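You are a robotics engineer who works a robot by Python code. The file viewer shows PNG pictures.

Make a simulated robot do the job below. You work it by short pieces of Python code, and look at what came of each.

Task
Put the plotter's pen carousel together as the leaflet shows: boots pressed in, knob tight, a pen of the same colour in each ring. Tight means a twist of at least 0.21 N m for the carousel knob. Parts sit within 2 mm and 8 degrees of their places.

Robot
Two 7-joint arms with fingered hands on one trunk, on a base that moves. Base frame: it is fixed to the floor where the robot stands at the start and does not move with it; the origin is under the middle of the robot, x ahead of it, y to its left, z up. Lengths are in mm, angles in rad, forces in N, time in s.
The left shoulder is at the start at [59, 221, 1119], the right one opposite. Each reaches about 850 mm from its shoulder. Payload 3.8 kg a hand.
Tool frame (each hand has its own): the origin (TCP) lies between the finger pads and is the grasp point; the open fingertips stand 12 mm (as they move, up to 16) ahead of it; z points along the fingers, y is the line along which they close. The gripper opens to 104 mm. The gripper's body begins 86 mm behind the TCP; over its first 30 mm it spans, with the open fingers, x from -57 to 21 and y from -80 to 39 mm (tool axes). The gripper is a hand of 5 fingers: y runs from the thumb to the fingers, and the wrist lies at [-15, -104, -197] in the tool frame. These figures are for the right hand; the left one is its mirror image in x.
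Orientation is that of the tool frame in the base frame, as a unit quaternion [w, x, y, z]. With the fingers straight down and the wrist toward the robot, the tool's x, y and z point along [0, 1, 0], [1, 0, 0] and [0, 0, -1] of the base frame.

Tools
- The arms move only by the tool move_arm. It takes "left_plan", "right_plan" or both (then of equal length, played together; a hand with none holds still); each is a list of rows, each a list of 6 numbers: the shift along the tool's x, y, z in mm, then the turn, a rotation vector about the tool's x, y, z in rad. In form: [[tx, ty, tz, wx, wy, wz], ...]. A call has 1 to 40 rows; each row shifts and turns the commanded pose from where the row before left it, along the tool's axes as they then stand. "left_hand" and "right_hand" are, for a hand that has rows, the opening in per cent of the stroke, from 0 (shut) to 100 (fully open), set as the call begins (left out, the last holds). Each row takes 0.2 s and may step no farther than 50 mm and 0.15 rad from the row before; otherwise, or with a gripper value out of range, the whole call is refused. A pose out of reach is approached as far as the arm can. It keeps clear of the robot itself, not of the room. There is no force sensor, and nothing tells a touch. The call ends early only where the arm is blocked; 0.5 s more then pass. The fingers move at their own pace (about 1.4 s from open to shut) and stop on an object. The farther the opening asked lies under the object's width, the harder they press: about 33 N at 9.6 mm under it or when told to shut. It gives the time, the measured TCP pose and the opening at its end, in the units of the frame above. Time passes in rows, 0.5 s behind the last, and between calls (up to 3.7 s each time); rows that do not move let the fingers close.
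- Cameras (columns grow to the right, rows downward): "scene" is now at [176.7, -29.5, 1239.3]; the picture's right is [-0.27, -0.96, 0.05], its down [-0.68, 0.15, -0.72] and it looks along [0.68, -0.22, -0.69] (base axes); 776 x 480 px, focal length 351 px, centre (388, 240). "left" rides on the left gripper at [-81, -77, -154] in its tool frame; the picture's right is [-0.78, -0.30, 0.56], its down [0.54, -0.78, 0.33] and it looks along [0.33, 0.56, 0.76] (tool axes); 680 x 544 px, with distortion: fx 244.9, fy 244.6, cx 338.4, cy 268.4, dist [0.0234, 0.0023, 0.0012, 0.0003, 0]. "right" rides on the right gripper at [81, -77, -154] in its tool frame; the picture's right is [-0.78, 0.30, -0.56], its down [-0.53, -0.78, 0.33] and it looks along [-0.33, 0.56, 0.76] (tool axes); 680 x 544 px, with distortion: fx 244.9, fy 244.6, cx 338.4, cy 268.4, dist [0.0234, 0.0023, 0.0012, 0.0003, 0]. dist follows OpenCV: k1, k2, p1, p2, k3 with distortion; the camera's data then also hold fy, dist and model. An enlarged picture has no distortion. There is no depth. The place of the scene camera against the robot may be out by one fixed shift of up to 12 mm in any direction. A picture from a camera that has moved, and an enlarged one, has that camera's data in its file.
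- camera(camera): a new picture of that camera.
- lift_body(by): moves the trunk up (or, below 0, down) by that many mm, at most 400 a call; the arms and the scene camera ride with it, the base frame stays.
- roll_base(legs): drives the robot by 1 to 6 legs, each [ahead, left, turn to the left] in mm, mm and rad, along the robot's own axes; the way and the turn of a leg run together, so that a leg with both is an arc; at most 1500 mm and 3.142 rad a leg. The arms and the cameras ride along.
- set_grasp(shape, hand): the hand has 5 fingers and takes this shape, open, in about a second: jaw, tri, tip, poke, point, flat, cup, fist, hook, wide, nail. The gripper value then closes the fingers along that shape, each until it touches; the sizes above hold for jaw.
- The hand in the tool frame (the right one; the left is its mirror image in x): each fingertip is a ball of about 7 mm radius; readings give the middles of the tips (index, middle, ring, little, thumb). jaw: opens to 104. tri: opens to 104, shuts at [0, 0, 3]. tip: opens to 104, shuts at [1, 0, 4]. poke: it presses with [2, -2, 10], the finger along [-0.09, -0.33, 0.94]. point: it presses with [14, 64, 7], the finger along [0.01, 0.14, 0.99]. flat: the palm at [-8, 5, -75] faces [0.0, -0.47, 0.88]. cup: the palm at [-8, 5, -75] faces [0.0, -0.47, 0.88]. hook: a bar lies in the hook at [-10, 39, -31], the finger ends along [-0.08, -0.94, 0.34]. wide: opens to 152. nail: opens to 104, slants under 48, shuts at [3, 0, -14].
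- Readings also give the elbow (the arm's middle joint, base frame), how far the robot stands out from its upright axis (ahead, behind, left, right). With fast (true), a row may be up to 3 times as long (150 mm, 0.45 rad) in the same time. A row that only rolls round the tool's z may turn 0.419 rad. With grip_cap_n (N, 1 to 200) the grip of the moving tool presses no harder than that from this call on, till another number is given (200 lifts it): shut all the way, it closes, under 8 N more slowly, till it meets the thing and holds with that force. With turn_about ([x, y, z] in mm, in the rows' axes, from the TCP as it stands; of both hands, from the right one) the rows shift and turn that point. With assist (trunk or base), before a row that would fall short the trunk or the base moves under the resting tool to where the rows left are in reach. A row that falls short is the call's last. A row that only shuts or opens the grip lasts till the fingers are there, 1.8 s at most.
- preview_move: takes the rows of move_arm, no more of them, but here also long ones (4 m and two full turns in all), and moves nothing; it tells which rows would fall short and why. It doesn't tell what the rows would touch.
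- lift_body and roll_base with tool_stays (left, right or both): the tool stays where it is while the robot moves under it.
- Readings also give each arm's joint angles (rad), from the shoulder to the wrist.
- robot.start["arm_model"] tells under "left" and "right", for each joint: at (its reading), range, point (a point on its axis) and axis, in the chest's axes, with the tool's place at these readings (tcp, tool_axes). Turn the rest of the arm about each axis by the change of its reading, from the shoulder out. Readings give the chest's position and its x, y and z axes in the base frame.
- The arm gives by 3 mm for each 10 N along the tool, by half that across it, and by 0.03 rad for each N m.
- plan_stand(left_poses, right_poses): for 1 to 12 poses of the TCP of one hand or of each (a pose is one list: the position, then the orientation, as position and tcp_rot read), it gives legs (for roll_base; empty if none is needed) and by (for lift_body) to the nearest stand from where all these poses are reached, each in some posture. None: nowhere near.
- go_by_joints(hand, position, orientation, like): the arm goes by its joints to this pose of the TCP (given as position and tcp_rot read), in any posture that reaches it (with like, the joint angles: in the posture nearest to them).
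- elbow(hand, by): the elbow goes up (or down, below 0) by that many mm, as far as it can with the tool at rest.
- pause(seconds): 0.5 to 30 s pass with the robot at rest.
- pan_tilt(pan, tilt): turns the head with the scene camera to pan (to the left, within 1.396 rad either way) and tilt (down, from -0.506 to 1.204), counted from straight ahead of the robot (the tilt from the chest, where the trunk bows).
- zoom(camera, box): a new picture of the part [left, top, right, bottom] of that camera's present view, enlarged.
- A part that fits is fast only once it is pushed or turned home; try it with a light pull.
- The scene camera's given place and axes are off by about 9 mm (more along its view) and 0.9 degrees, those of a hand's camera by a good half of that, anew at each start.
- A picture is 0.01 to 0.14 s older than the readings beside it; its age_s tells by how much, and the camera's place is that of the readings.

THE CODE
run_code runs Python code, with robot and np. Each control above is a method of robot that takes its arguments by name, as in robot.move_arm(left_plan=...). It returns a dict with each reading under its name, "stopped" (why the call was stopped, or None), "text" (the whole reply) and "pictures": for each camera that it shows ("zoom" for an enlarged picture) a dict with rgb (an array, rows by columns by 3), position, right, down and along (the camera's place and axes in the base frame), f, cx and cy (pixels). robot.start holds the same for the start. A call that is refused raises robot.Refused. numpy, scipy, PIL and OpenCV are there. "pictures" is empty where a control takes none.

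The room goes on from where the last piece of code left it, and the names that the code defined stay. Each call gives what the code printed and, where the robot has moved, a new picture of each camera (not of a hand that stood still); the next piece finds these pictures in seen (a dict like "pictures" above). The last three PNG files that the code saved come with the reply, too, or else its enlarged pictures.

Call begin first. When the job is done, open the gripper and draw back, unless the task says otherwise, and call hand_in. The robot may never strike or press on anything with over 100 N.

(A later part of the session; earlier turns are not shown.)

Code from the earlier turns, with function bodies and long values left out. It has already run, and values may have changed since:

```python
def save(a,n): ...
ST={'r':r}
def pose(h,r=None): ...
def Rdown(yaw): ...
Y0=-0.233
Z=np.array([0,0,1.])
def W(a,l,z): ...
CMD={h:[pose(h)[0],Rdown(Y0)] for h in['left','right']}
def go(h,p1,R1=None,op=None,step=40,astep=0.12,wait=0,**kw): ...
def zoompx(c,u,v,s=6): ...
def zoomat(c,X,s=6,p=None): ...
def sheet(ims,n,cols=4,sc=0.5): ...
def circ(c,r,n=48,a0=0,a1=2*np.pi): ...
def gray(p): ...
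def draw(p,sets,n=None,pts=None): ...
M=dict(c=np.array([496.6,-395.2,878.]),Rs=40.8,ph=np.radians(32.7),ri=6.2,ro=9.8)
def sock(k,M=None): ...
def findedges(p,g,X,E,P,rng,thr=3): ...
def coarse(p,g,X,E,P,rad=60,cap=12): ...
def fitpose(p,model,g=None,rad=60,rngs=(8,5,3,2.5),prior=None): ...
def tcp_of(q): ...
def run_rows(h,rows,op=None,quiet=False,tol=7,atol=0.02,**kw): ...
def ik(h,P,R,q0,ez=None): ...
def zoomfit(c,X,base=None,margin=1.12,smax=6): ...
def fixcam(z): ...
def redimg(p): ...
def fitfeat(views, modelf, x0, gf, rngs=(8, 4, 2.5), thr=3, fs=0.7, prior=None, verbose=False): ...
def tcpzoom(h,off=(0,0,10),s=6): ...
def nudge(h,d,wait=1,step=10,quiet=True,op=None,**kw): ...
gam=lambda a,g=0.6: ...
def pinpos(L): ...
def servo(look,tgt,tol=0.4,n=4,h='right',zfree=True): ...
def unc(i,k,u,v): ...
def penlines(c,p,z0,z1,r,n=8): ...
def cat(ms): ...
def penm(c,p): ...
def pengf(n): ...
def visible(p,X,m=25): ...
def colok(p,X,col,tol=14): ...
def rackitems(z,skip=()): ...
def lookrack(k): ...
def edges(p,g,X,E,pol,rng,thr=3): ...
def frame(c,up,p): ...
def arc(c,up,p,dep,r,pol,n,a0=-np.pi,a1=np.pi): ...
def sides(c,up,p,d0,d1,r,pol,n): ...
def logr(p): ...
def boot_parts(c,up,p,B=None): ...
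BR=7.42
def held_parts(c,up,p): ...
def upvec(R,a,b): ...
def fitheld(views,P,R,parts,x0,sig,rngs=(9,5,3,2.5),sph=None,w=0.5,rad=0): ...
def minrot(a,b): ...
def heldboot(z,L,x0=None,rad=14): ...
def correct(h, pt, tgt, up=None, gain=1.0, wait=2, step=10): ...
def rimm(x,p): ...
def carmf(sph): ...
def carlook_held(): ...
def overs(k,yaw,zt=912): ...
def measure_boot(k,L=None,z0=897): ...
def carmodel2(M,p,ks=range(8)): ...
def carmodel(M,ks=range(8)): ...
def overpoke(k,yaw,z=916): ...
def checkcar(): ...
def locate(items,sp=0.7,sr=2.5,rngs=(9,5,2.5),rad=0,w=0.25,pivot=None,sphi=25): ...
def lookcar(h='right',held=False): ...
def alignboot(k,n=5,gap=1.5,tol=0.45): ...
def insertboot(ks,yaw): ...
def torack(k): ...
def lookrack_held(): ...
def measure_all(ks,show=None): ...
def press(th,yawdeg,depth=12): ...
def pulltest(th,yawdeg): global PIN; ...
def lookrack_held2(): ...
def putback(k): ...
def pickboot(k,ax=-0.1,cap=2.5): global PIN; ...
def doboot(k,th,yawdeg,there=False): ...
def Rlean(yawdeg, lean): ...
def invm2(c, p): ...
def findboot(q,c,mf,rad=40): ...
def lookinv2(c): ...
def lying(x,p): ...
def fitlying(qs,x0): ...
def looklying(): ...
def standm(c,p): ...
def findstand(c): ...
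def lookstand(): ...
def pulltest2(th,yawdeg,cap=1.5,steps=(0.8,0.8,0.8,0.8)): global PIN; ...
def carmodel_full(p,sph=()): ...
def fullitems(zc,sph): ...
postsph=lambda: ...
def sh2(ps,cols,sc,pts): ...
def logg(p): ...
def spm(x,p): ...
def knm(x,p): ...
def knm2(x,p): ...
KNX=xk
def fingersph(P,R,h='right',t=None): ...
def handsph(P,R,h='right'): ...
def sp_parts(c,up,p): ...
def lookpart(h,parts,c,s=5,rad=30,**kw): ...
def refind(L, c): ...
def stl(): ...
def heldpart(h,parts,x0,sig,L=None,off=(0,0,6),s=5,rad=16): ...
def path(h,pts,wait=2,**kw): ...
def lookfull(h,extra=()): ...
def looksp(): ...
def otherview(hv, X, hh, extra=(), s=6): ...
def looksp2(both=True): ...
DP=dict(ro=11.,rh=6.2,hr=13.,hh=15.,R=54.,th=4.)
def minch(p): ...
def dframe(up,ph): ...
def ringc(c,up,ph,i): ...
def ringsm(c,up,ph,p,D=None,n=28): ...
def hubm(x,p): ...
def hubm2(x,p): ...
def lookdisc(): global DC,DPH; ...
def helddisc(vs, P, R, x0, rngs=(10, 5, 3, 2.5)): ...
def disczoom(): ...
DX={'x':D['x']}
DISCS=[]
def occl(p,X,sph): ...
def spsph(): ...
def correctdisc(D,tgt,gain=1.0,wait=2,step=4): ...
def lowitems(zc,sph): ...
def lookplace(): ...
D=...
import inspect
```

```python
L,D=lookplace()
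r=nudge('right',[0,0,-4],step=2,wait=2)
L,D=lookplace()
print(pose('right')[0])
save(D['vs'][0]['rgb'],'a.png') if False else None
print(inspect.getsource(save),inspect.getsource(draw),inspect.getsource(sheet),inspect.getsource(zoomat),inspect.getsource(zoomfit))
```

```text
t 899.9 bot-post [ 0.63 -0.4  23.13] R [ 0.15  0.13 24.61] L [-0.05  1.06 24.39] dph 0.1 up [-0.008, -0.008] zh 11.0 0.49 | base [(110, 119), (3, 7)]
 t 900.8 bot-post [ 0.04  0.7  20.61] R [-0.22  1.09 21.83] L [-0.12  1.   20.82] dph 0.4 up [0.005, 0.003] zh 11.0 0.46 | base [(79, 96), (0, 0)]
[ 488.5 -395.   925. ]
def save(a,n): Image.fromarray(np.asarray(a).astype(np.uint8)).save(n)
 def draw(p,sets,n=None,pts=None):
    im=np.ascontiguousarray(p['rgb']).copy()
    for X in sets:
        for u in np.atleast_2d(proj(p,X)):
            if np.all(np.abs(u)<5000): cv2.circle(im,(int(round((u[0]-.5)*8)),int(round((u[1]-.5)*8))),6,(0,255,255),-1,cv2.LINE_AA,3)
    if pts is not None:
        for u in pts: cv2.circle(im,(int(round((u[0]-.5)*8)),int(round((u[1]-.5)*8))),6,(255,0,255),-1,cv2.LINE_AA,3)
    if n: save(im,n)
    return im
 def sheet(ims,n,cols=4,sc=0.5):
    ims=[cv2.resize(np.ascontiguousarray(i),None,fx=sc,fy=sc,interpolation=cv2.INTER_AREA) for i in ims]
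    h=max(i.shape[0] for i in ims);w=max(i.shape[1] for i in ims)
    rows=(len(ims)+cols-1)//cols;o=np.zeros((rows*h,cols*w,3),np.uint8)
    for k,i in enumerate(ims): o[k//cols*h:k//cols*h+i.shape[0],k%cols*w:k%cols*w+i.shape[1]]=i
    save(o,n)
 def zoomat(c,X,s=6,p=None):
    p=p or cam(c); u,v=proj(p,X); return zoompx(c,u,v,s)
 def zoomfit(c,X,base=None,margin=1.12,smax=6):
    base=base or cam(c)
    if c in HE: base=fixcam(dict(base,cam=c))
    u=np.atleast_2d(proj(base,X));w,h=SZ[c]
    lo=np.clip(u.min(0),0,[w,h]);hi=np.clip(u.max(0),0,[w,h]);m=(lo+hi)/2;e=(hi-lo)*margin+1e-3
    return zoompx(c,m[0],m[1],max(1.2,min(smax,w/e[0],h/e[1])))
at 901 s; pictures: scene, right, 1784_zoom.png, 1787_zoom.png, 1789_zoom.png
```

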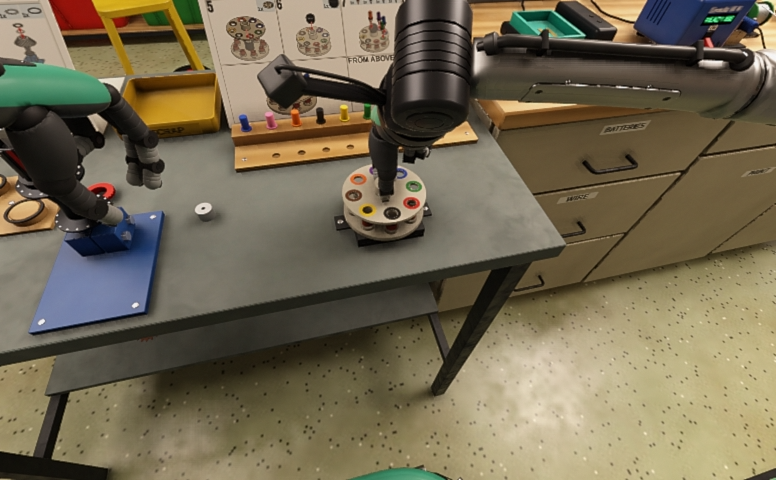

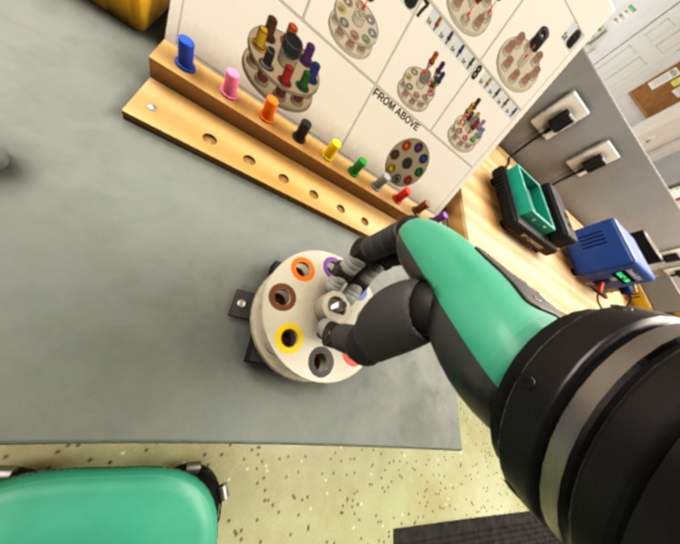

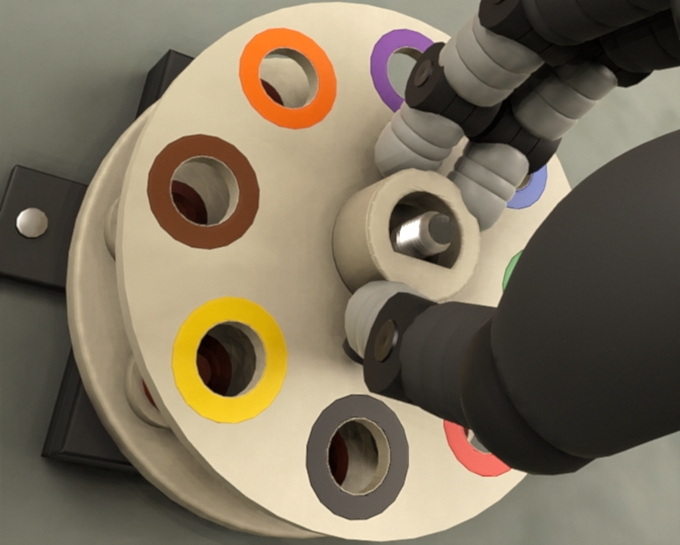

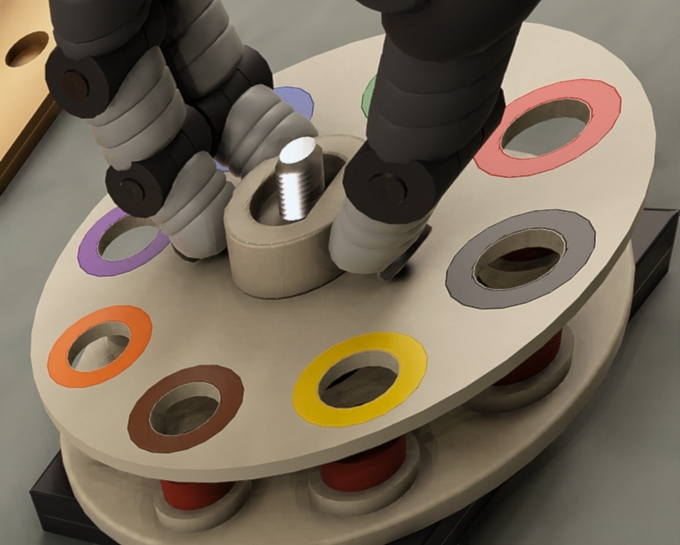

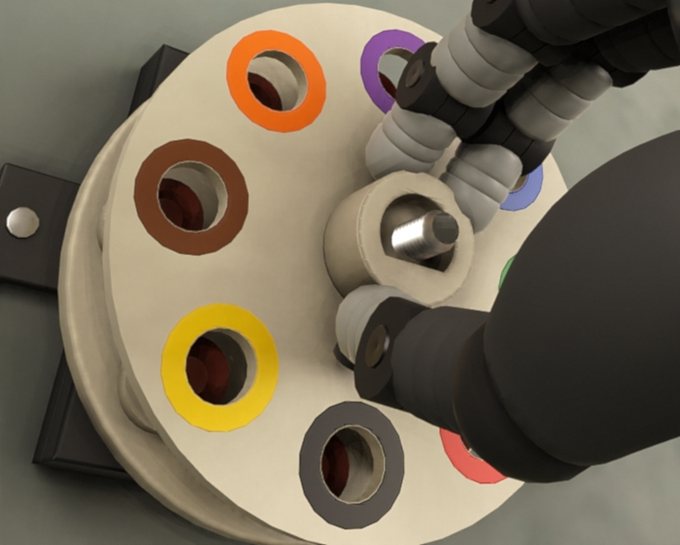

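```python
r=nudge('right',[0,0,-3],step=1.5,wait=2)
L,D=lookplace();print(pose('right')[0],CMD['right'][0])
r=nudge('right',[0,0,-2],step=1,wait=2)
L,D=lookplace();print(pose('right')[0],CMD['right'][0])
```

```text
t 901.7 bot-post [-0.4   0.6  17.47] R [-0.78  0.64 18.04] L [-0.53  1.09 17.92] dph 0.5 up [0.003, 0.003] zh 10.9 0.46 | base [(41, 43), (0, 0)]
[ 487.1 -394.2  920.8] [ 487.22 -393.31  920.23]
 t 902.6 bot-post [ 0.16  0.07 16.62] R [ 0.4   0.88 17.96] L [-0.38  1.02 17.54] dph 0.5 up [0.001, 0.005] zh 10.5 0.53 | base [(47, 51), (0, 0)]
[ 488.8 -394.3  920.2] [ 487.22 -393.31  918.23]
at 903 s; pictures: scene, right, 1795_zoom.png, 1798_zoom.png, 1800_zoom.png
```

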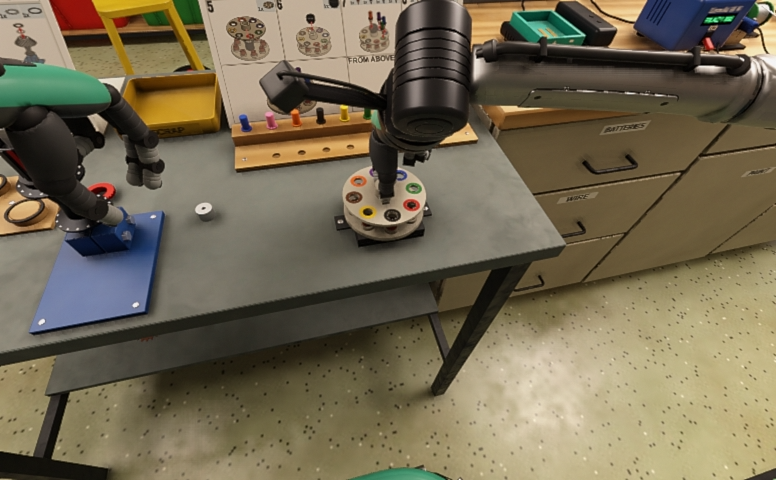

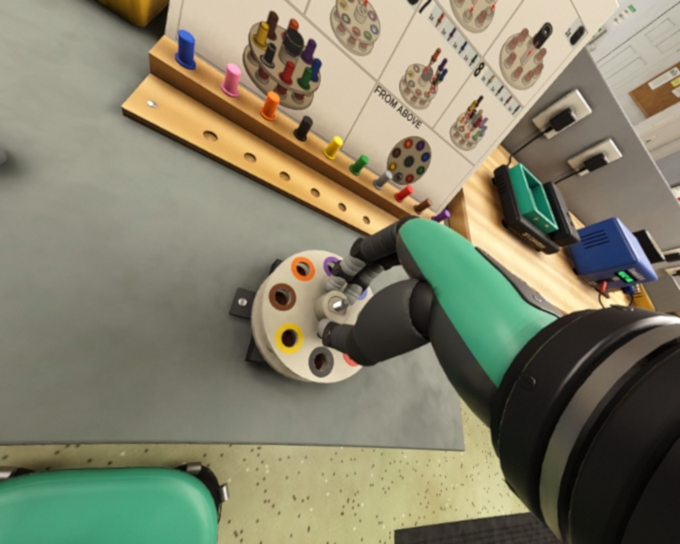

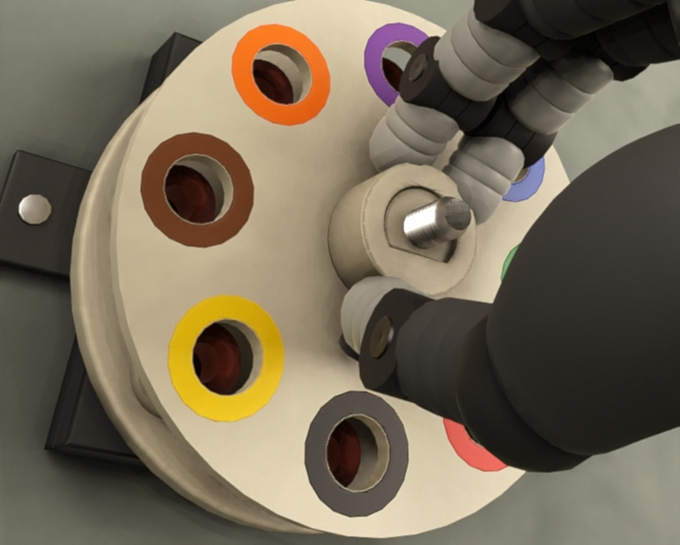

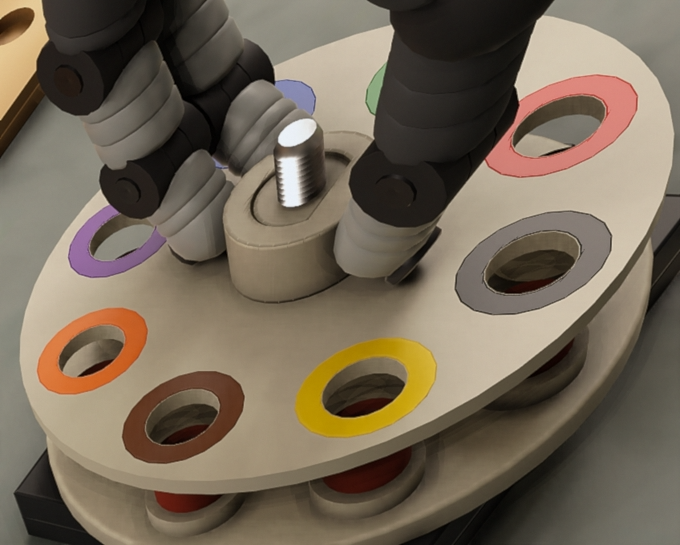

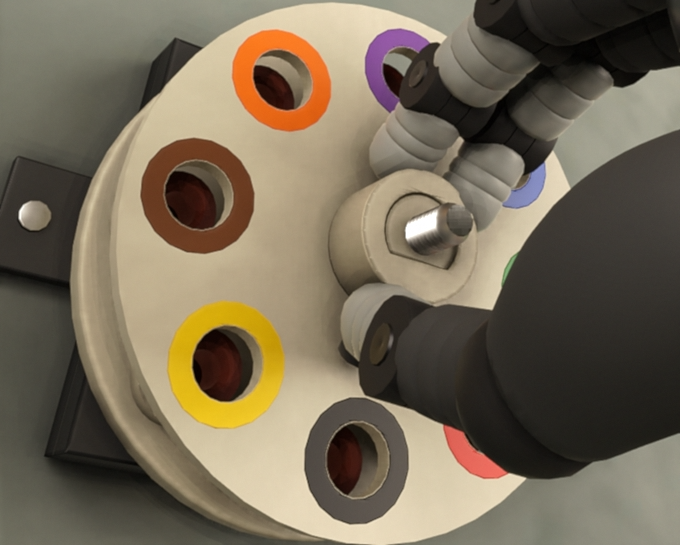

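```python
r=nudge('right',[0,0,1.5],step=2,wait=1)
r=run_rows('right',[[0.]*6]*4,op=36,quiet=True)
r=nudge('right',[0,0,45],step=10,wait=2)
print(pose('right')[0],r['right_opening'])
print(KNX,DP,DX)
```

```text
[ 489.7 -392.9  963.6] 38.0
[608.99 237.81 882.7   12.91] {'ro': np.float64(10.828406639061397), 'rh': 6.2, 'hr': 13.0, 'hh': 13.9, 'R': 54.0, 'th': 3.8} {'x': array([-0.37,  0.31, 10.48,  0.03, -0.01, -2.91])}
at 907 s; pictures: scene, right
```

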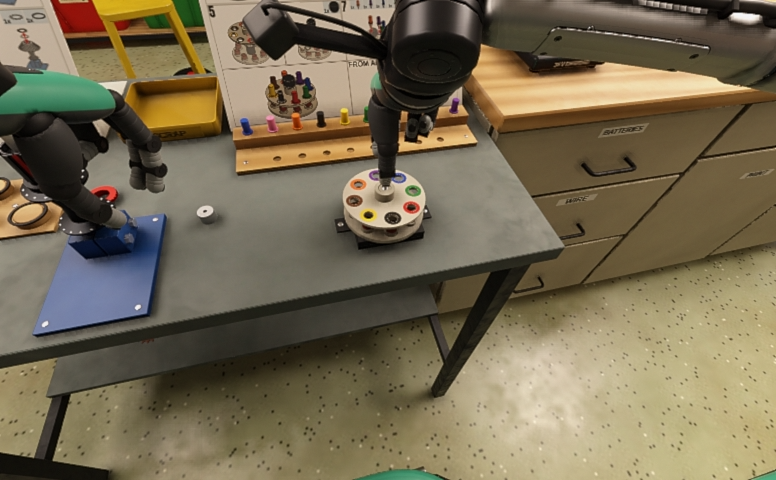

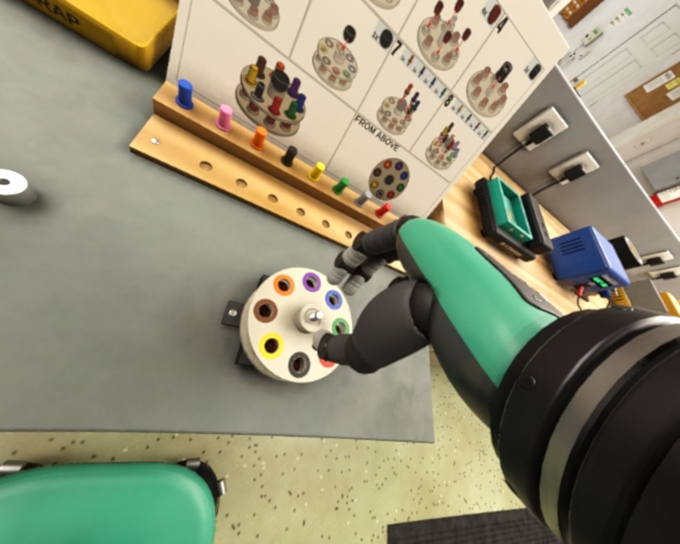

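```python
DC=M['c']+np.array([0,0,20.5]);DPH=M['ph']+3*np.pi/4
DISCS[:]=[(DC,55.5)]
vs=[]
for h in('left','right'):
    zc=zoomfit(h,np.vstack([circ(M['c'],53,16)[0],circ(DC,53,16)[0]]),None,1.02)
    sph=handsph(*pose('right'),'right')
    it=lowitems(zc,sph)+fullitems(zc,sph);q=fixcam(zc);it=[i for i in it if len(i[1](q)[0])>5]
    if it:
        L=locate(it,rad=10,rngs=(7,4,2.5,2.5),w=0.15,sp=1.0,sr=3);q=L['qs'][0];print(h,L['inl'],L['n'],L['dx'])
    vs.append(q)
DISCS[:]=[]
def mod(y,p):
    up=np.array([y[3],y[4],1.]);up/=np.linalg.norm(up)
    X,E,Pp=ringsm(y[:3],up,y[5],p);return X,E,Pp
for V in (vs[:1],vs[1:],vs):
    x,med,n,O=fitfeat(V,mod,np.r_[DC,0.001,0.001,DPH],minch,rngs=(9,5,3,2.5))
    print(x[:3]-M['c'],x[3:5].round(4).tolist(),np.degrees(x[5]-DPH),med,n)
z=zoompx('right',370,70,3.5);save(z['rgb'],'a.png')
sheet([draw(p,[mod(x,p)[0]]) for p in vs],'b.png',2,1.0)
```

```text
left 46 50 [ 0.63  0.05  0.09 -0.05 -1.51  1.3   0.  ]
[-0.37  1.09 21.51] [0.0001, 0.0] 1.7017148367539179 0.3605152760066541 213
[ 0.64  1.29 21.08] [-0.0009, 0.0011] 2.054111096012596 0.17022385627288067 197
[-0.36  1.13 21.54] [0.0004, 0.0] 1.6833128517578506 0.4830061943339561 287
at 907 s; pictures: a.png, b.png
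```

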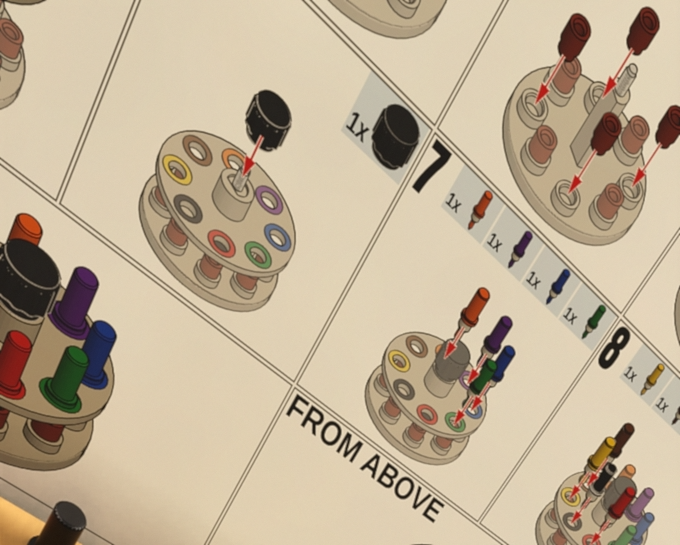

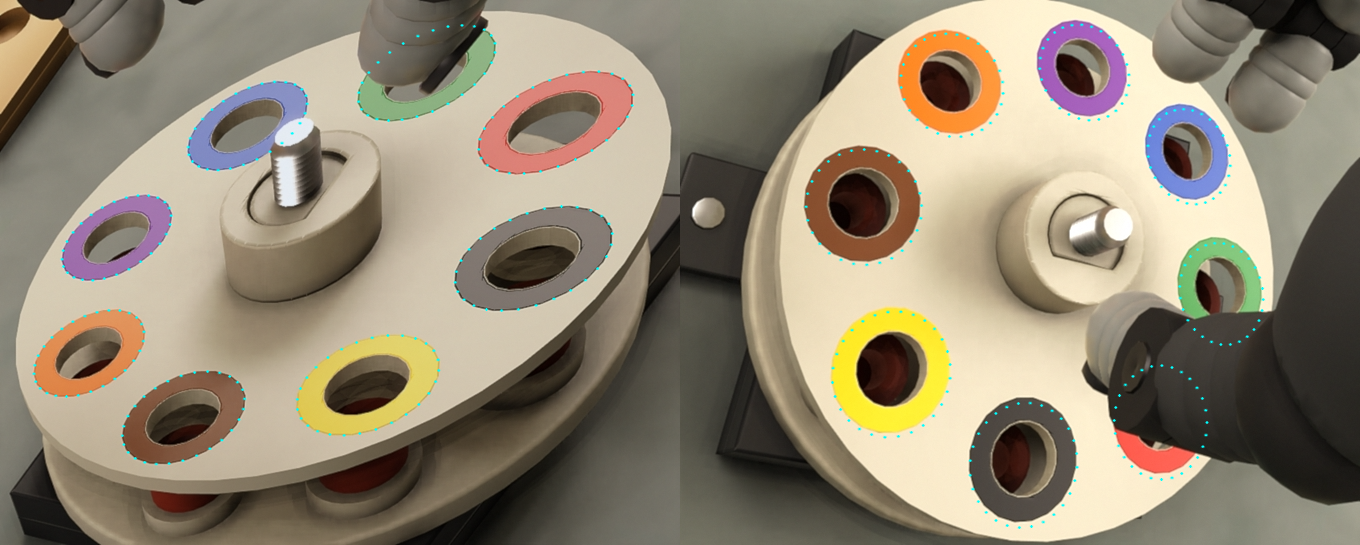

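```python
DC=np.r_[M['c'][:2],M['c'][2]+21.2];DPH=DPH+np.radians(1.9)
print(ST['r'].keys())
print(np.round(ST['r']['left_joint angles'],2),np.round(ST['r']['right_joint angles'],2))
for h in ('left','right'):
    print([ (np.round(j['range'],2).tolist()) for j in robot.start['arm_model'][h]['joints']] if 'joints' in robot.start['arm_model'][h] else robot.start['arm_model'][h])
```

```text
dict_keys(['stopped', 'text', 'time_s', 'left_position', 'left_tcp_rot', 'left_opening', 'left_shape', 'left_fingertips', 'left_joint angles', 'left_elbow', 'right_position', 'right_tcp_rot', 'right_opening', 'right_shape', 'right_fingertips', 'right_joint angles', 'right_elbow', "right joints allow a turn about the tool's z of", 'trunk travel left (down, up)', 'robot x, y, heading', 'stands out', 'chest position', 'chest axes', 'head pan, tilt', 'pictures'])
[ 1.68  1.15 -1.24  2.35  1.28 -1.33  0.82] [ 1.8   0.86 -1.51  2.18  1.04 -1.58  1.52]
{'at': [1.94342, 0.08098, -0.98663, 1.47393, 1.02084, -2.0101, 1.13324], 'range': [[-1.15192, 2.96706], [-0.40143, 2.56563], [-2.56563, 2.56563], [0.03491, 2.51327], [-2.86234, 2.86234], [-2.00713, 2.00713], [-3.00197, 3.00197]], 'point': [[39.7, 152.2, 0.2], [39.7, 221.3, 0.2], [121.0, 228.3, 32.0], [306.7, 220.3, 122.1], [329.4, 139.0, 191.2], [318.8, -43.8, 318.5], [359.0, -43.7, 280.9]], 'axis': [[0.0, -1.0, 0.0001], [-0.3642, 0.0001, 0.9313], [-0.9283, -0.0809, -0.363], [0.3453, -0.5498, -0.7605], [0.0476, 0.8196, -0.5709], [-0.6186, -0.4246, -0.6611], [-0.7301, -0.0005, 0.6834]], 'slides': [False, False, False, False, False, False, False], 'tcp': [455.6, -58.7, 142.2], 'tool_axes': [[-0.001, 1.0, -0.0004], [0.9851, 0.0011, 0.1718], [0.1718, -0.0002, -0.9851]]}
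{'at': [0.09913, 1.25995, 1.13167, 1.92754, 1.47428, -2.0101, 0.08081], 'range': [[-1.15192, 2.96706], [-0.40143, 2.56563], [-2.56563, 2.56563], [0.03491, 2.51327], [-2.86234, 2.86234], [-2.00713, 2.00713], [-3.00197, 3.00197]], 'point': [[39.7, -151.9, 0.2], [39.7, -220.9, 0.3], [42.4, -304.4, -26.4], [58.5, -507.2, -62.0], [94.9, -528.7, 38.5], [163.1, -512.4, 250.2], [203.3, -512.4, 212.6]], 'axis': [[0.0, -1.0, 0.0001], [-0.9951, 0.0, -0.0992], [0.0303, -0.9521, -0.3043], [-0.9408, -0.13, 0.313], [0.3057, 0.0732, 0.9493], [0.055, -0.9967, 0.0591], [0.7303, -0.0002, -0.6831]], 'slides': [False, False, False, False, False, False, False], 'tcp': [300.0, -497.5, 73.9], 'tool_axes': [[0.0001, 1.0, -0.0002], [0.9851, 0.0, 0.1721], [0.1721, -0.0002, -0.9851]]}
at 907 s; pictures: none, as the robot has not moved
```

```python
for h in('left','right'):
    q0=np.array(ST['r'][h+'_joint angles']);y0=-23 if h=='left' else -13
    for sg in(1,-1):
        q=q0.copy()
        for y in np.arange(y0,y0+sg*170,sg*15):
            q,e,mg,el=ik(h,np.r_[M['c'][:2],940],Rdown(Y0+np.radians(y)),q)
            print(h,y,np.round(q,2),round(e,1),round(mg,2),el)
            if e>8: break
print(ST['r']["right joints allow a turn about the tool's z of"])
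q=np.array(ST['r']['left_joint angles'])
for y in(-23,0,20,40,60):
    q,e,mg,el=ik('left',W(452.4,526.9,880),Rdown(Y0+np.radians(y)),q);print(y,np.round(q,2),round(e,1),round(mg,2),el)
```

```text
left -23 [ 1.68  0.24 -1.47  1.77  0.94 -1.39  1.15] 0.0 0.62 [ 345.9   262.3  1105.94]
left -8 [ 1.69  0.16 -1.48  1.73  0.89 -1.56  1.4 ] 0.0 0.45 [ 348.44  238.95 1108.77]
left 7 [ 1.69  0.07 -1.48  1.65  0.88 -1.72  1.62] 0.0 0.29 [ 348.94  212.22 1109.66]
left 22 [ 1.69 -0.03 -1.48  1.54  0.89 -1.87  1.82] 0.0 0.14 [ 346.73  184.24 1108.27]
left 37 [ 1.67 -0.12 -1.46  1.4   0.9  -2.    2.  ] 0.0 0.01 [ 341.74  156.47 1105.28]
left 52 [ 1.79 -0.21 -1.58  1.24  1.14 -2.01  2.24] 0.0 0.0 [ 335.12  131.67 1136.2 ]
left 67 [ 1.88 -0.31 -1.7   1.05  1.37 -2.01  2.43] 0.0 0.0 [ 323.21  104.71 1156.25]
left 82 [ 1.95 -0.4  -1.82  0.86  1.61 -2.01  2.59] 2.6 0.0 [ 309.76   80.6  1166.81]
left 97 [ 1.98 -0.4  -1.9   0.81  1.81 -2.01  2.8 ] 17.1 0.0 [ 308.97   81.17 1172.63]
left -23 [ 1.68  0.24 -1.47  1.77  0.94 -1.39  1.15] 0.0 0.62 [ 345.9   262.3  1105.94]
left -38 [ 1.66  0.3  -1.44  1.77  1.04 -1.24  0.85] 0.0 0.7 [ 342.53  279.73 1100.91]
left -53 [ 1.63  0.33 -1.41  1.73  1.19 -1.13  0.5 ] 0.0 0.73 [ 339.86  289.   1093.83]
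left -68 [ 1.59  0.33 -1.36  1.65  1.37 -1.1   0.12] 0.0 0.73 [ 338.89  288.52 1084.32]
left -83 [ 1.55  0.29 -1.3   1.54  1.54 -1.15 -0.27] 0.0 0.69 [ 339.82  278.07 1074.99]
left -98 [ 1.53  0.23 -1.25  1.4   1.68 -1.26 -0.62] 0.0 0.63 [ 342.17  258.97 1070.01]
left -113 [ 1.53  0.14 -1.22  1.23  1.78 -1.41 -0.93] 0.0 0.54 [ 344.71  232.94 1071.39]
left -128 [ 1.56  0.03 -1.21  1.04  1.84 -1.57 -1.22] 0.0 0.43 [ 345.54  201.06 1079.01]
left -143 [ 1.6  -0.1  -1.21  0.82  1.87 -1.74 -1.52] 0.0 0.27 [ 342.13  163.27 1092.11]
left -158 [ 1.67 -0.27 -1.24  0.53  1.85 -1.91 -1.84] 0.0 0.1 [ 329.69  115.68 1110.74]
left -173 [ 1.77 -0.4  -1.57  0.32  2.1  -1.99 -2.18] 7.7 0.0 [ 313.16   79.74 1129.7 ]
left -188 [ 1.84 -0.4  -1.84  0.4   2.3  -2.01 -2.41] 19.4 0.0 [ 313.12   80.71 1140.57]
right -13 [ 1.77  0.85 -1.55  2.18  0.97 -1.59  1.55] 0.0 0.33 [ 272.47 -420.41 1129.03]
right 2 [ 1.77  0.94 -1.55  2.21  0.99 -1.39  1.28] 0.0 0.3 [ 252.63 -440.06 1127.23]
right 17 [ 1.75  1.02 -1.53  2.2   1.08 -1.21  0.98] 0.0 0.31 [ 235.38 -454.43 1125.05]
right 32 [ 1.74  1.07 -1.52  2.16  1.24 -1.07  0.62] 0.0 0.36 [ 224.24 -462.6  1122.51]
right 47 [ 1.71  1.08 -1.49  2.08  1.45 -0.99  0.22] 0.0 0.43 [ 221.27 -464.62 1118.59]
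right 62 [ 1.66  1.05 -1.44  1.99  1.67 -1.01 -0.18] 0.0 0.53 [ 226.51 -460.84 1112.69]
right 77 [ 1.63  1.   -1.39  1.87  1.85 -1.1  -0.54] 0.0 0.64 [ 238.39 -451.59 1106.11]
right 92 [ 1.6   0.93 -1.36  1.75  1.98 -1.24 -0.85] 0.0 0.76 [ 254.61 -437.32 1100.66]
right 107 [ 1.6   0.84 -1.34  1.62  2.05 -1.4  -1.11] 0.0 0.61 [ 272.74 -418.78 1097.41]
right 122 [ 1.6   0.74 -1.34  1.5   2.09 -1.57 -1.34] 0.0 0.44 [ 290.64 -397.04 1096.62]
right 137 [ 1.62  0.64 -1.35  1.39  2.1  -1.73 -1.56] 0.0 0.28 [ 306.65 -373.58 1097.97]
right 152 [ 1.64  0.55 -1.37  1.31  2.08 -1.88 -1.78] 0.0 0.13 [ 319.7  -350.15 1100.82]
right -13 [ 1.77  0.85 -1.55  2.18  0.97 -1.59  1.55] 0.0 0.33 [ 272.47 -420.41 1129.03]
right -28 [ 1.77  0.75 -1.55  2.12  0.98 -1.77  1.8 ] 0.0 0.24 [ 291.46 -397.55 1129.43]
right -43 [ 1.76  0.65 -1.54  2.04  1.03 -1.93  2.03] 0.0 0.08 [ 307.46 -373.95 1127.33]
right -58 [ 1.82  0.56 -1.61  1.93  1.16 -2.01  2.28] 0.0 0.0 [ 319.03 -351.71 1141.01]
right -73 [ 1.93  0.48 -1.73  1.81  1.36 -2.01  2.53] 0.0 0.0 [ 325.45 -329.77 1168.43]
right -88 [ 1.99  0.41 -1.82  1.69  1.55 -2.01  2.74] 0.0 0.0 [ 329.23 -310.19 1184.84]
right -103 [ 2.03  0.35 -1.88  1.56  1.72 -2.01  2.93] 0.0 0.0 [ 331.65 -294.7  1193.54]
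right -118 [ 2.28  0.18 -2.26  1.45  2.14 -1.79  3.  ] 0.0 0.0 [ 316.16 -249.83 1255.76]
right -133 [ 2.4  -0.01 -2.57  1.34  2.54 -1.68  3.  ] 2.4 0.0 [ 301.94 -202.43 1281.61]
right -148 [ 2.27  0.02 -2.57  1.09  2.6  -1.83  3.  ] 48.3 0.0 [ 320.97 -209.3  1248.57]
[1.745, -4.014]
-23 [ 1.64  1.71 -1.6   1.6   1.98 -0.89 -0.68] 0.0 0.85 [  42.97  513.81 1121.82]
0 [ 1.61  1.78 -1.58  1.78  1.57 -0.78 -0.  ] 0.0 0.73 [  23.54  512.29 1125.45]
20 [ 1.61  1.78 -1.59  1.89  1.19 -0.86  0.62] 0.0 0.62 [  23.4   512.27 1125.32]
40 [ 1.61  1.73 -1.59  1.95  0.96 -1.08  1.1 ] 0.0 0.57 [  39.39  513.63 1123.15]
60 [ 1.62  1.63 -1.58  1.93  0.88 -1.34  1.47] 0.0 0.58 [  68.15  513.82 1119.67]
at 907 s; pictures: none, as the robot has not moved
```

```python
r=nudge('right',[0,0,40],step=20,wait=0)
r=go('right',W(440,-345,1000),Rdown(Y0+0.4),wait=1)
r=go('left',W(430,400,1000),Rdown(Y0-0.3),op=50)
r=go('left',W(452,527,950),Rdown(Y0),wait=2)
z=zoomat('left',KNX[:3]-8*Z,6);q=fixcam(z)
x,med,n,O=fitfeat([q],lambda x,p:knm2(np.r_[x,KNX[2:]],p),KNX[:2],gray)
print(x,med,n,KNX)
draw(q,[knm2(np.r_[x,KNX[2:]],q)[0]],'a.png')
save(gam(z['rgb']) ,'b.png')
```

```text
right cmd [ 440. -345. 1000.] err [ 2.96 -2.72 -1.7 ] mrad [ 3. -3.  2.] open 38.0 q [ 1.76  1.7  -1.34  2.13  1.67 -1.13  0.05]
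left cmd [ 430.  400. 1000.] err [-5.82 -1.18  3.  ] mrad [-7.  0.  2.] open 50.6 q [ 1.61  1.82 -1.21  2.1   1.73 -1.11 -0.  ]
left cmd [452. 527. 950.] err [-2.99 -0.7   5.8 ] mrad [-1.  4.  0.] open 50.6 q [ 1.5   1.81 -1.27  1.8   1.65 -0.98 -0.  ]
[609.66 236.91] 0.315339446595686 58 [608.99 237.81 882.7   12.91]
at 913 s; pictures: scene, right, left, a.png, b.png
```

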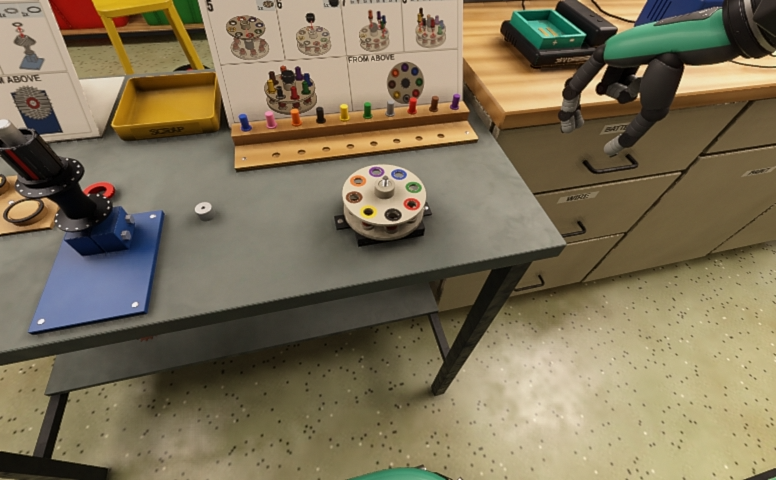

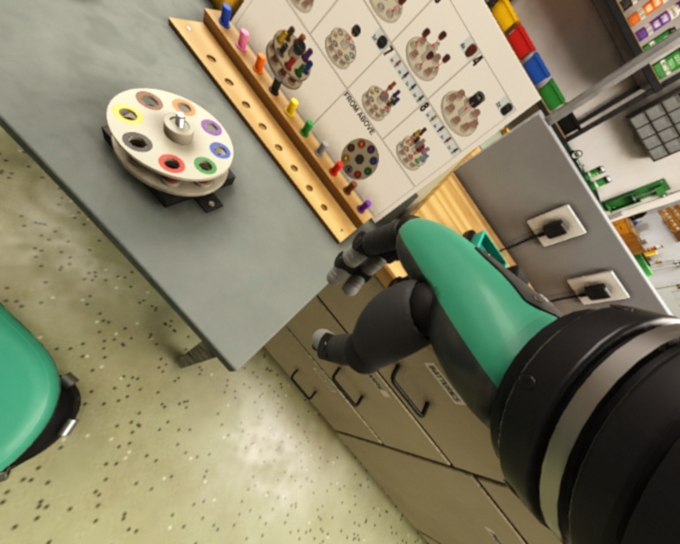

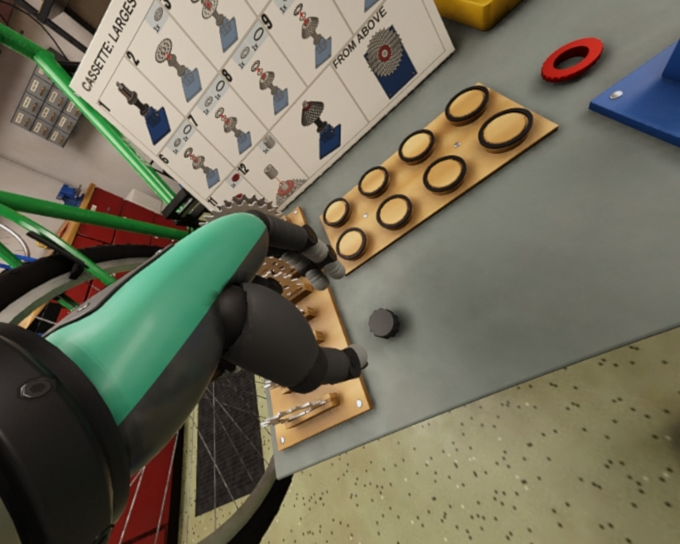

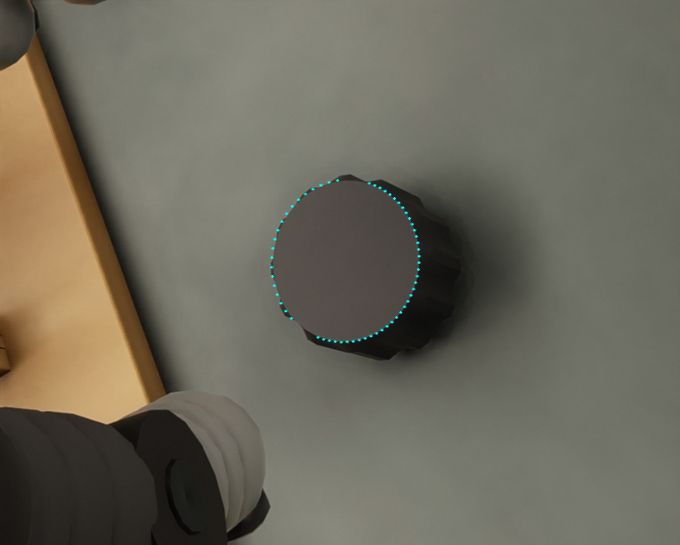

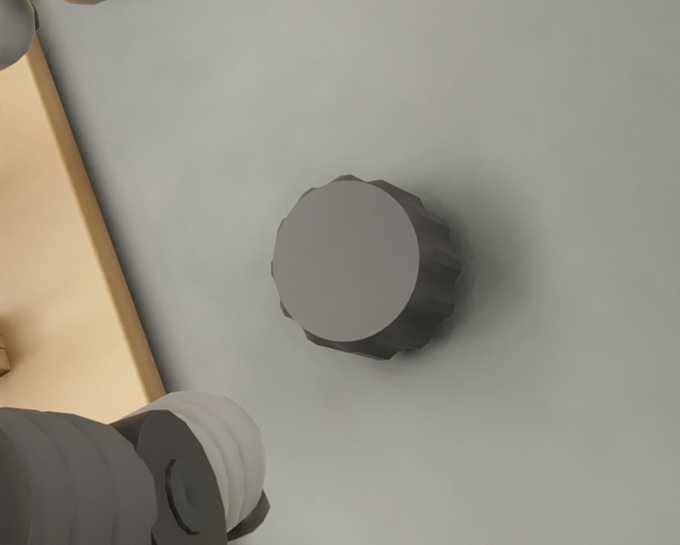

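```python
KV=[q]
r=go('left',np.r_[x,915],Rdown(Y0),op=44,wait=2)
z=zoomat('left',np.r_[x,875],6);KV.append(fixcam(z))
print(ST['r']['left_fingertips'])
r=go('left',np.r_[x,905],Rdown(Y0-0.6),wait=2)
z=zoomat('left',np.r_[x,875],6);KV.append(fixcam(z))
r=go('left',np.r_[x,900],Rdown(Y0),wait=2)
z=zoomat('left',np.r_[x,875],6);KV.append(fixcam(z))
for p in KV:
    y,med,n,O=fitfeat([p],lambda y,p:knm2(np.r_[y,12.91],p),np.r_[x,882.7],gray);print(y,med,n)
    y,med,n,O=fitfeat([p],lambda y,p:knm2(np.r_[y[:2],882.7,y[2]],p),np.r_[x,12.9],gray);print('   ',y,med,n)
y,med,n,O=fitfeat(KV,knm2,np.r_[x,882.7,12.9],gray);print(y,med,n)
sheet([gam(draw(p,[knm2(y,p)[0]])) for p in KV],'a.png',2,1.0)
```

```text
left cmd [453.21 526.17 915.  ] err [-3.92 -2.38  2.2 ] mrad [2. 4. 0.] open 46.0 q [ 1.49  1.82 -1.36  1.82  1.62 -0.87  0.  ]
[[-8.9, 30.1, 4.4], [8.9, 30.0, 3.9], [25.1, -6.2, -55.2], [36.0, -8.4, -60.9], [-0.1, -30.7, 3.1]]
left cmd [453.21 526.17 905.  ] err [-1.86 -1.07 -0.2 ] mrad [-2.  6.  9.] open 46.0 q [ 1.52  1.69 -1.4   1.52  2.09 -1.07 -0.9 ]
left cmd [453.21 526.17 900.  ] err [-2.87 -2.03  1.1 ] mrad [-1.  4.  2.] open 46.0 q [ 1.41  1.81 -1.34  1.81  1.62 -0.81  0.  ]
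[610.4  237.34 880.69] 0.06381454554751044 56
    [609.54 236.83  12.79] 0.06202353496218566 56
[611.92 237.74 880.75] 0.08598410234599548 57
    [610.9  237.12  12.77] 0.08595239110162378 57
[611.16 237.66 879.9 ] 0.071457736551539 56
    [609.35 237.69  12.7 ] 0.07155612393999597 56
[611.23 237.9  881.13] 0.12630239847783664 42
    [610.34 237.34  12.79] 0.12631766002673694 42
[610.75 237.64 880.51  12.88] 0.38565290119066564 122
at 917 s; pictures: scene, left, a.png
```

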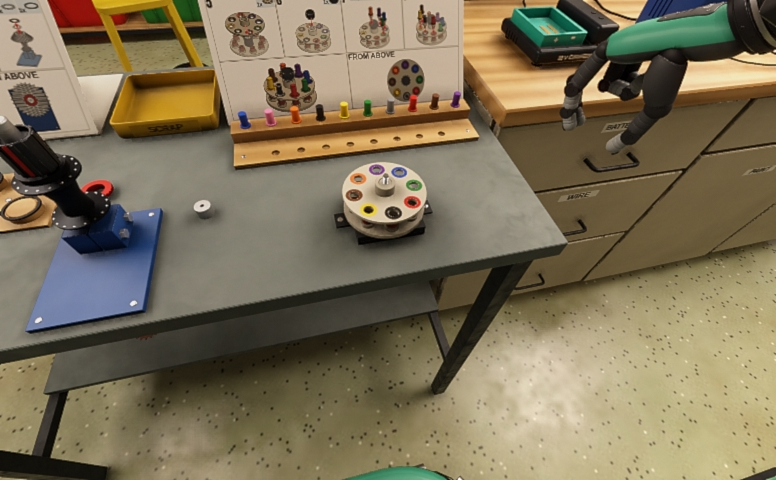

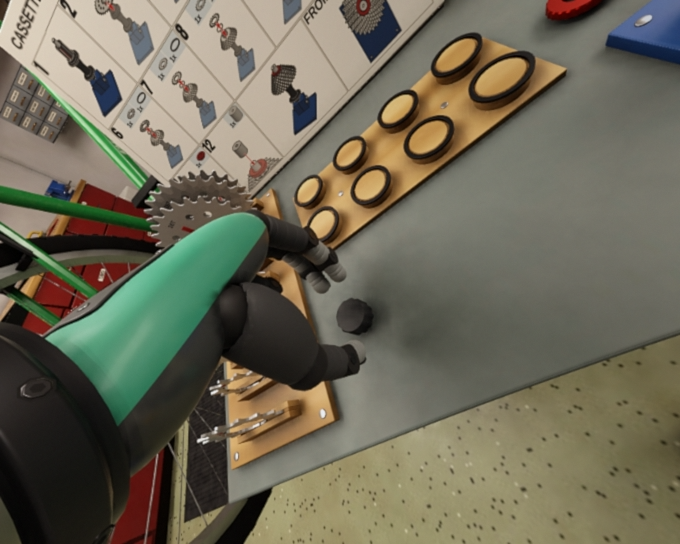

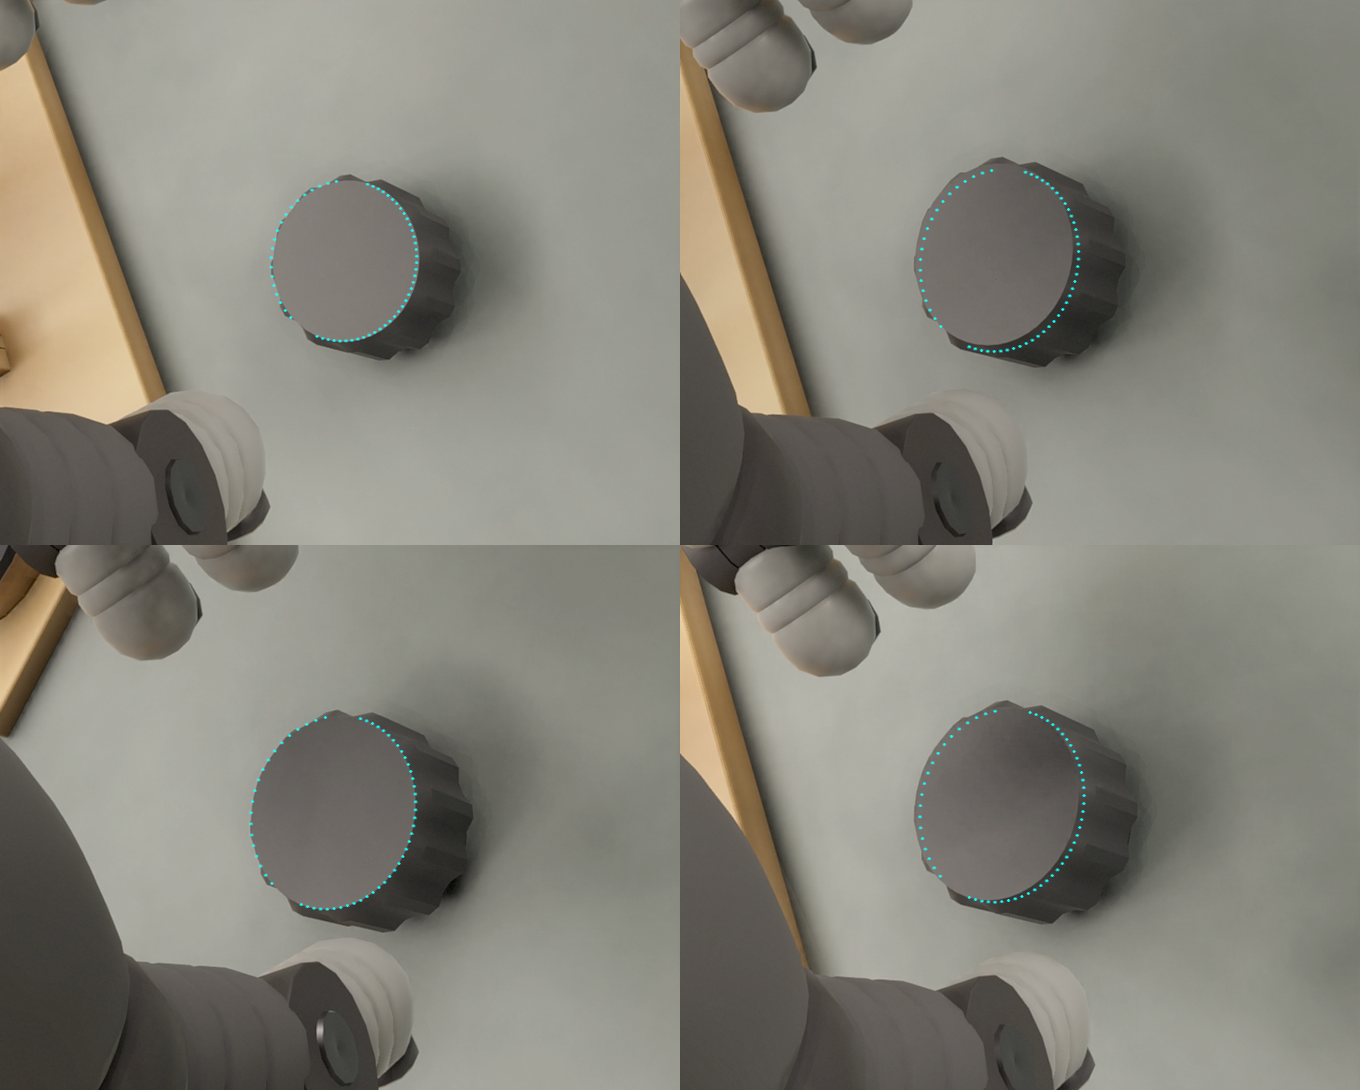

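```python
KR=12.88
def knobtool(h,c0,rad=30):
    z=tcpzoom(h,(0,0,5),6);q=fixcam(z);P,R=tcp_of(q);sph=fingersph(P,R,h)
    X,E,Pp=knm(np.r_[c0,KR],q)
    _,dx,dy=coarse(q,gray(q),X,E[:,:3],Pp,rad)
    d=(c0-q['position'])@q['along'];c1=c0+(q['right']*dx+q['down']*dy)*d/q['f']
    y,med,n,O=fitfeat([q],lambda y,p:knm2(np.r_[y,KR],p),c1,lambda p:gray(p),rngs=(6,4,2.5),thr=2)
    return R.T@(y-P),y,med,n,q
KC=np.array([610.9,237.6,880.6])
for zt in (12,-3.5,-3.5):
    t,y,med,n,q=knobtool('left',KC,12);print(t,y,med,n)
    P,R=tcp_of(q);d=R@(t-np.array([0,0.9,zt]));nudge('left',d*(1 if np.linalg.norm(d)>3 else 0.7),wait=2,step=6)
t,y,med,n,q=knobtool('left',KC,12);print(t,y,med,n,pose('left')[0])
save(gam(draw(q,[knm2(np.r_[y,KR],q)[0]])),'a.png')
```

```text
[ 2.41  3.27 19.49] [611.01 237.77 881.5 ] 0.0798640037470052 41
[-0.18  1.43 11.83] [610.83 237.11 880.98] 0.14618226389691596 42
[ 0.8  -0.78 -3.15] [611.54 237.57 880.94] 0.09508237028039307 37
[ 0.62  0.14 -3.39] [610.76 238.02 880.84] 0.09515274908701112 40 [609.7 236.6 877.6]
at 920 s; pictures: scene, left, a.png
```

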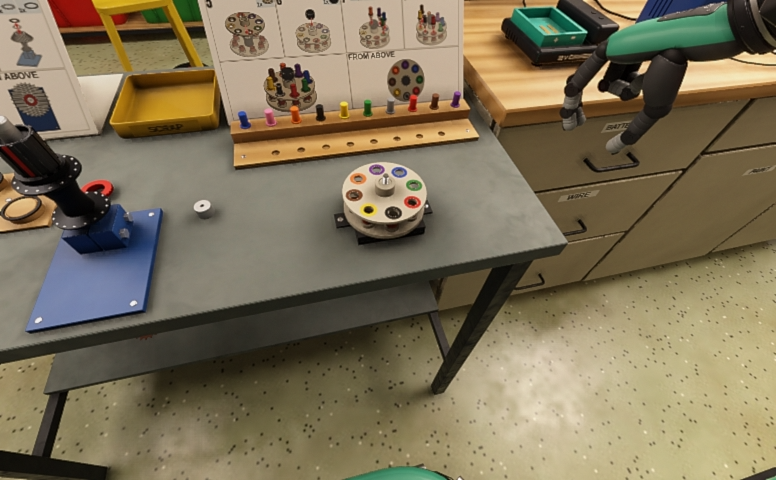

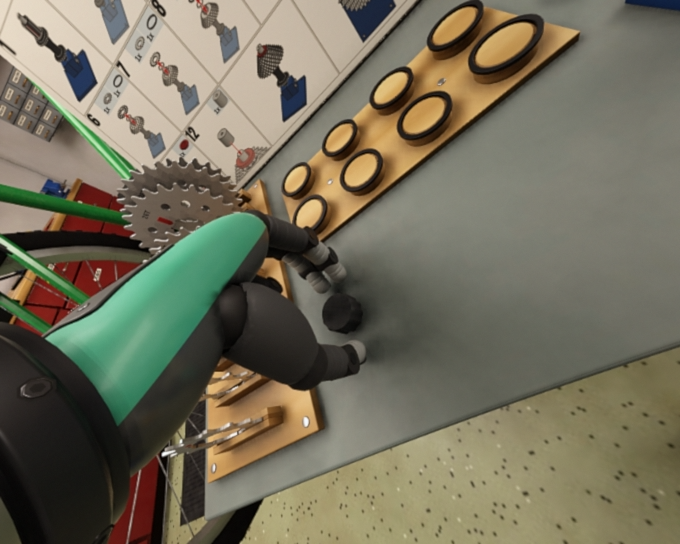

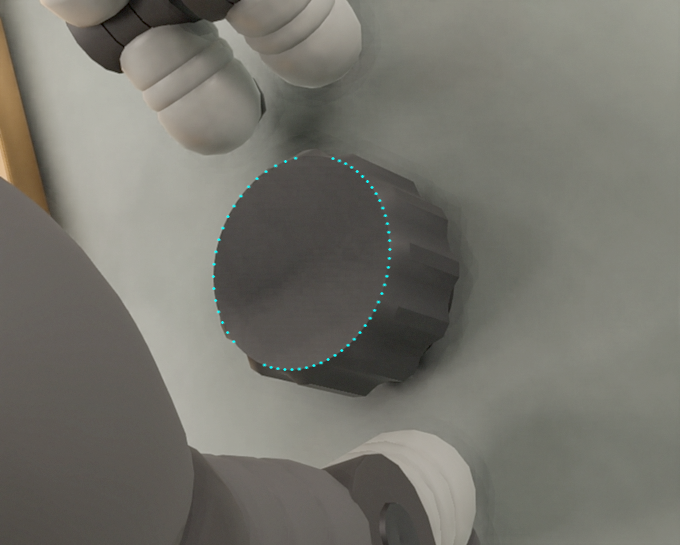

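```python
r=run_rows('left',[[0.]*6]*3,op=34,quiet=True)
r=run_rows('left',[[0.]*6]*5,op=0,quiet=True,grip_cap_n=7)
print(r['left_opening'],r['left_fingertips'])
t,y,med,n,q=knobtool('left',KC,12);print(t,y,med,n)
r=nudge('left',[0,0,30],step=8,wait=2)
print(r['left_opening'],r['left_fingertips'])
P,R=pose('left')
t,y,med,n,q=knobtool('left',P+R@t,12);print(t,y,med,n)
save(gam(draw(q,[knm2(np.r_[y,KR],q)[0]])),'a.png')
```

```text
23.1 [[-8.7, 16.1, 4.1], [9.3, 18.2, 3.4], [25.8, -7.4, -63.4], [35.9, -8.0, -67.8], [-0.1, -19.7, 3.0]]
[-0.14  0.06 -4.94] [610.56 237.2  882.49] 0.5280074458087096 38
23.1 [[-8.7, 16.1, 4.1], [9.3, 18.2, 3.4], [26.3, -5.0, -65.2], [37.3, -6.3, -70.9], [-0.1, -19.7, 3.0]]
[ 0.37  0.37 -4.27] [611.43 239.34 912.41] 0.5804154437357333 38
at 924 s; pictures: scene, left, a.png
```

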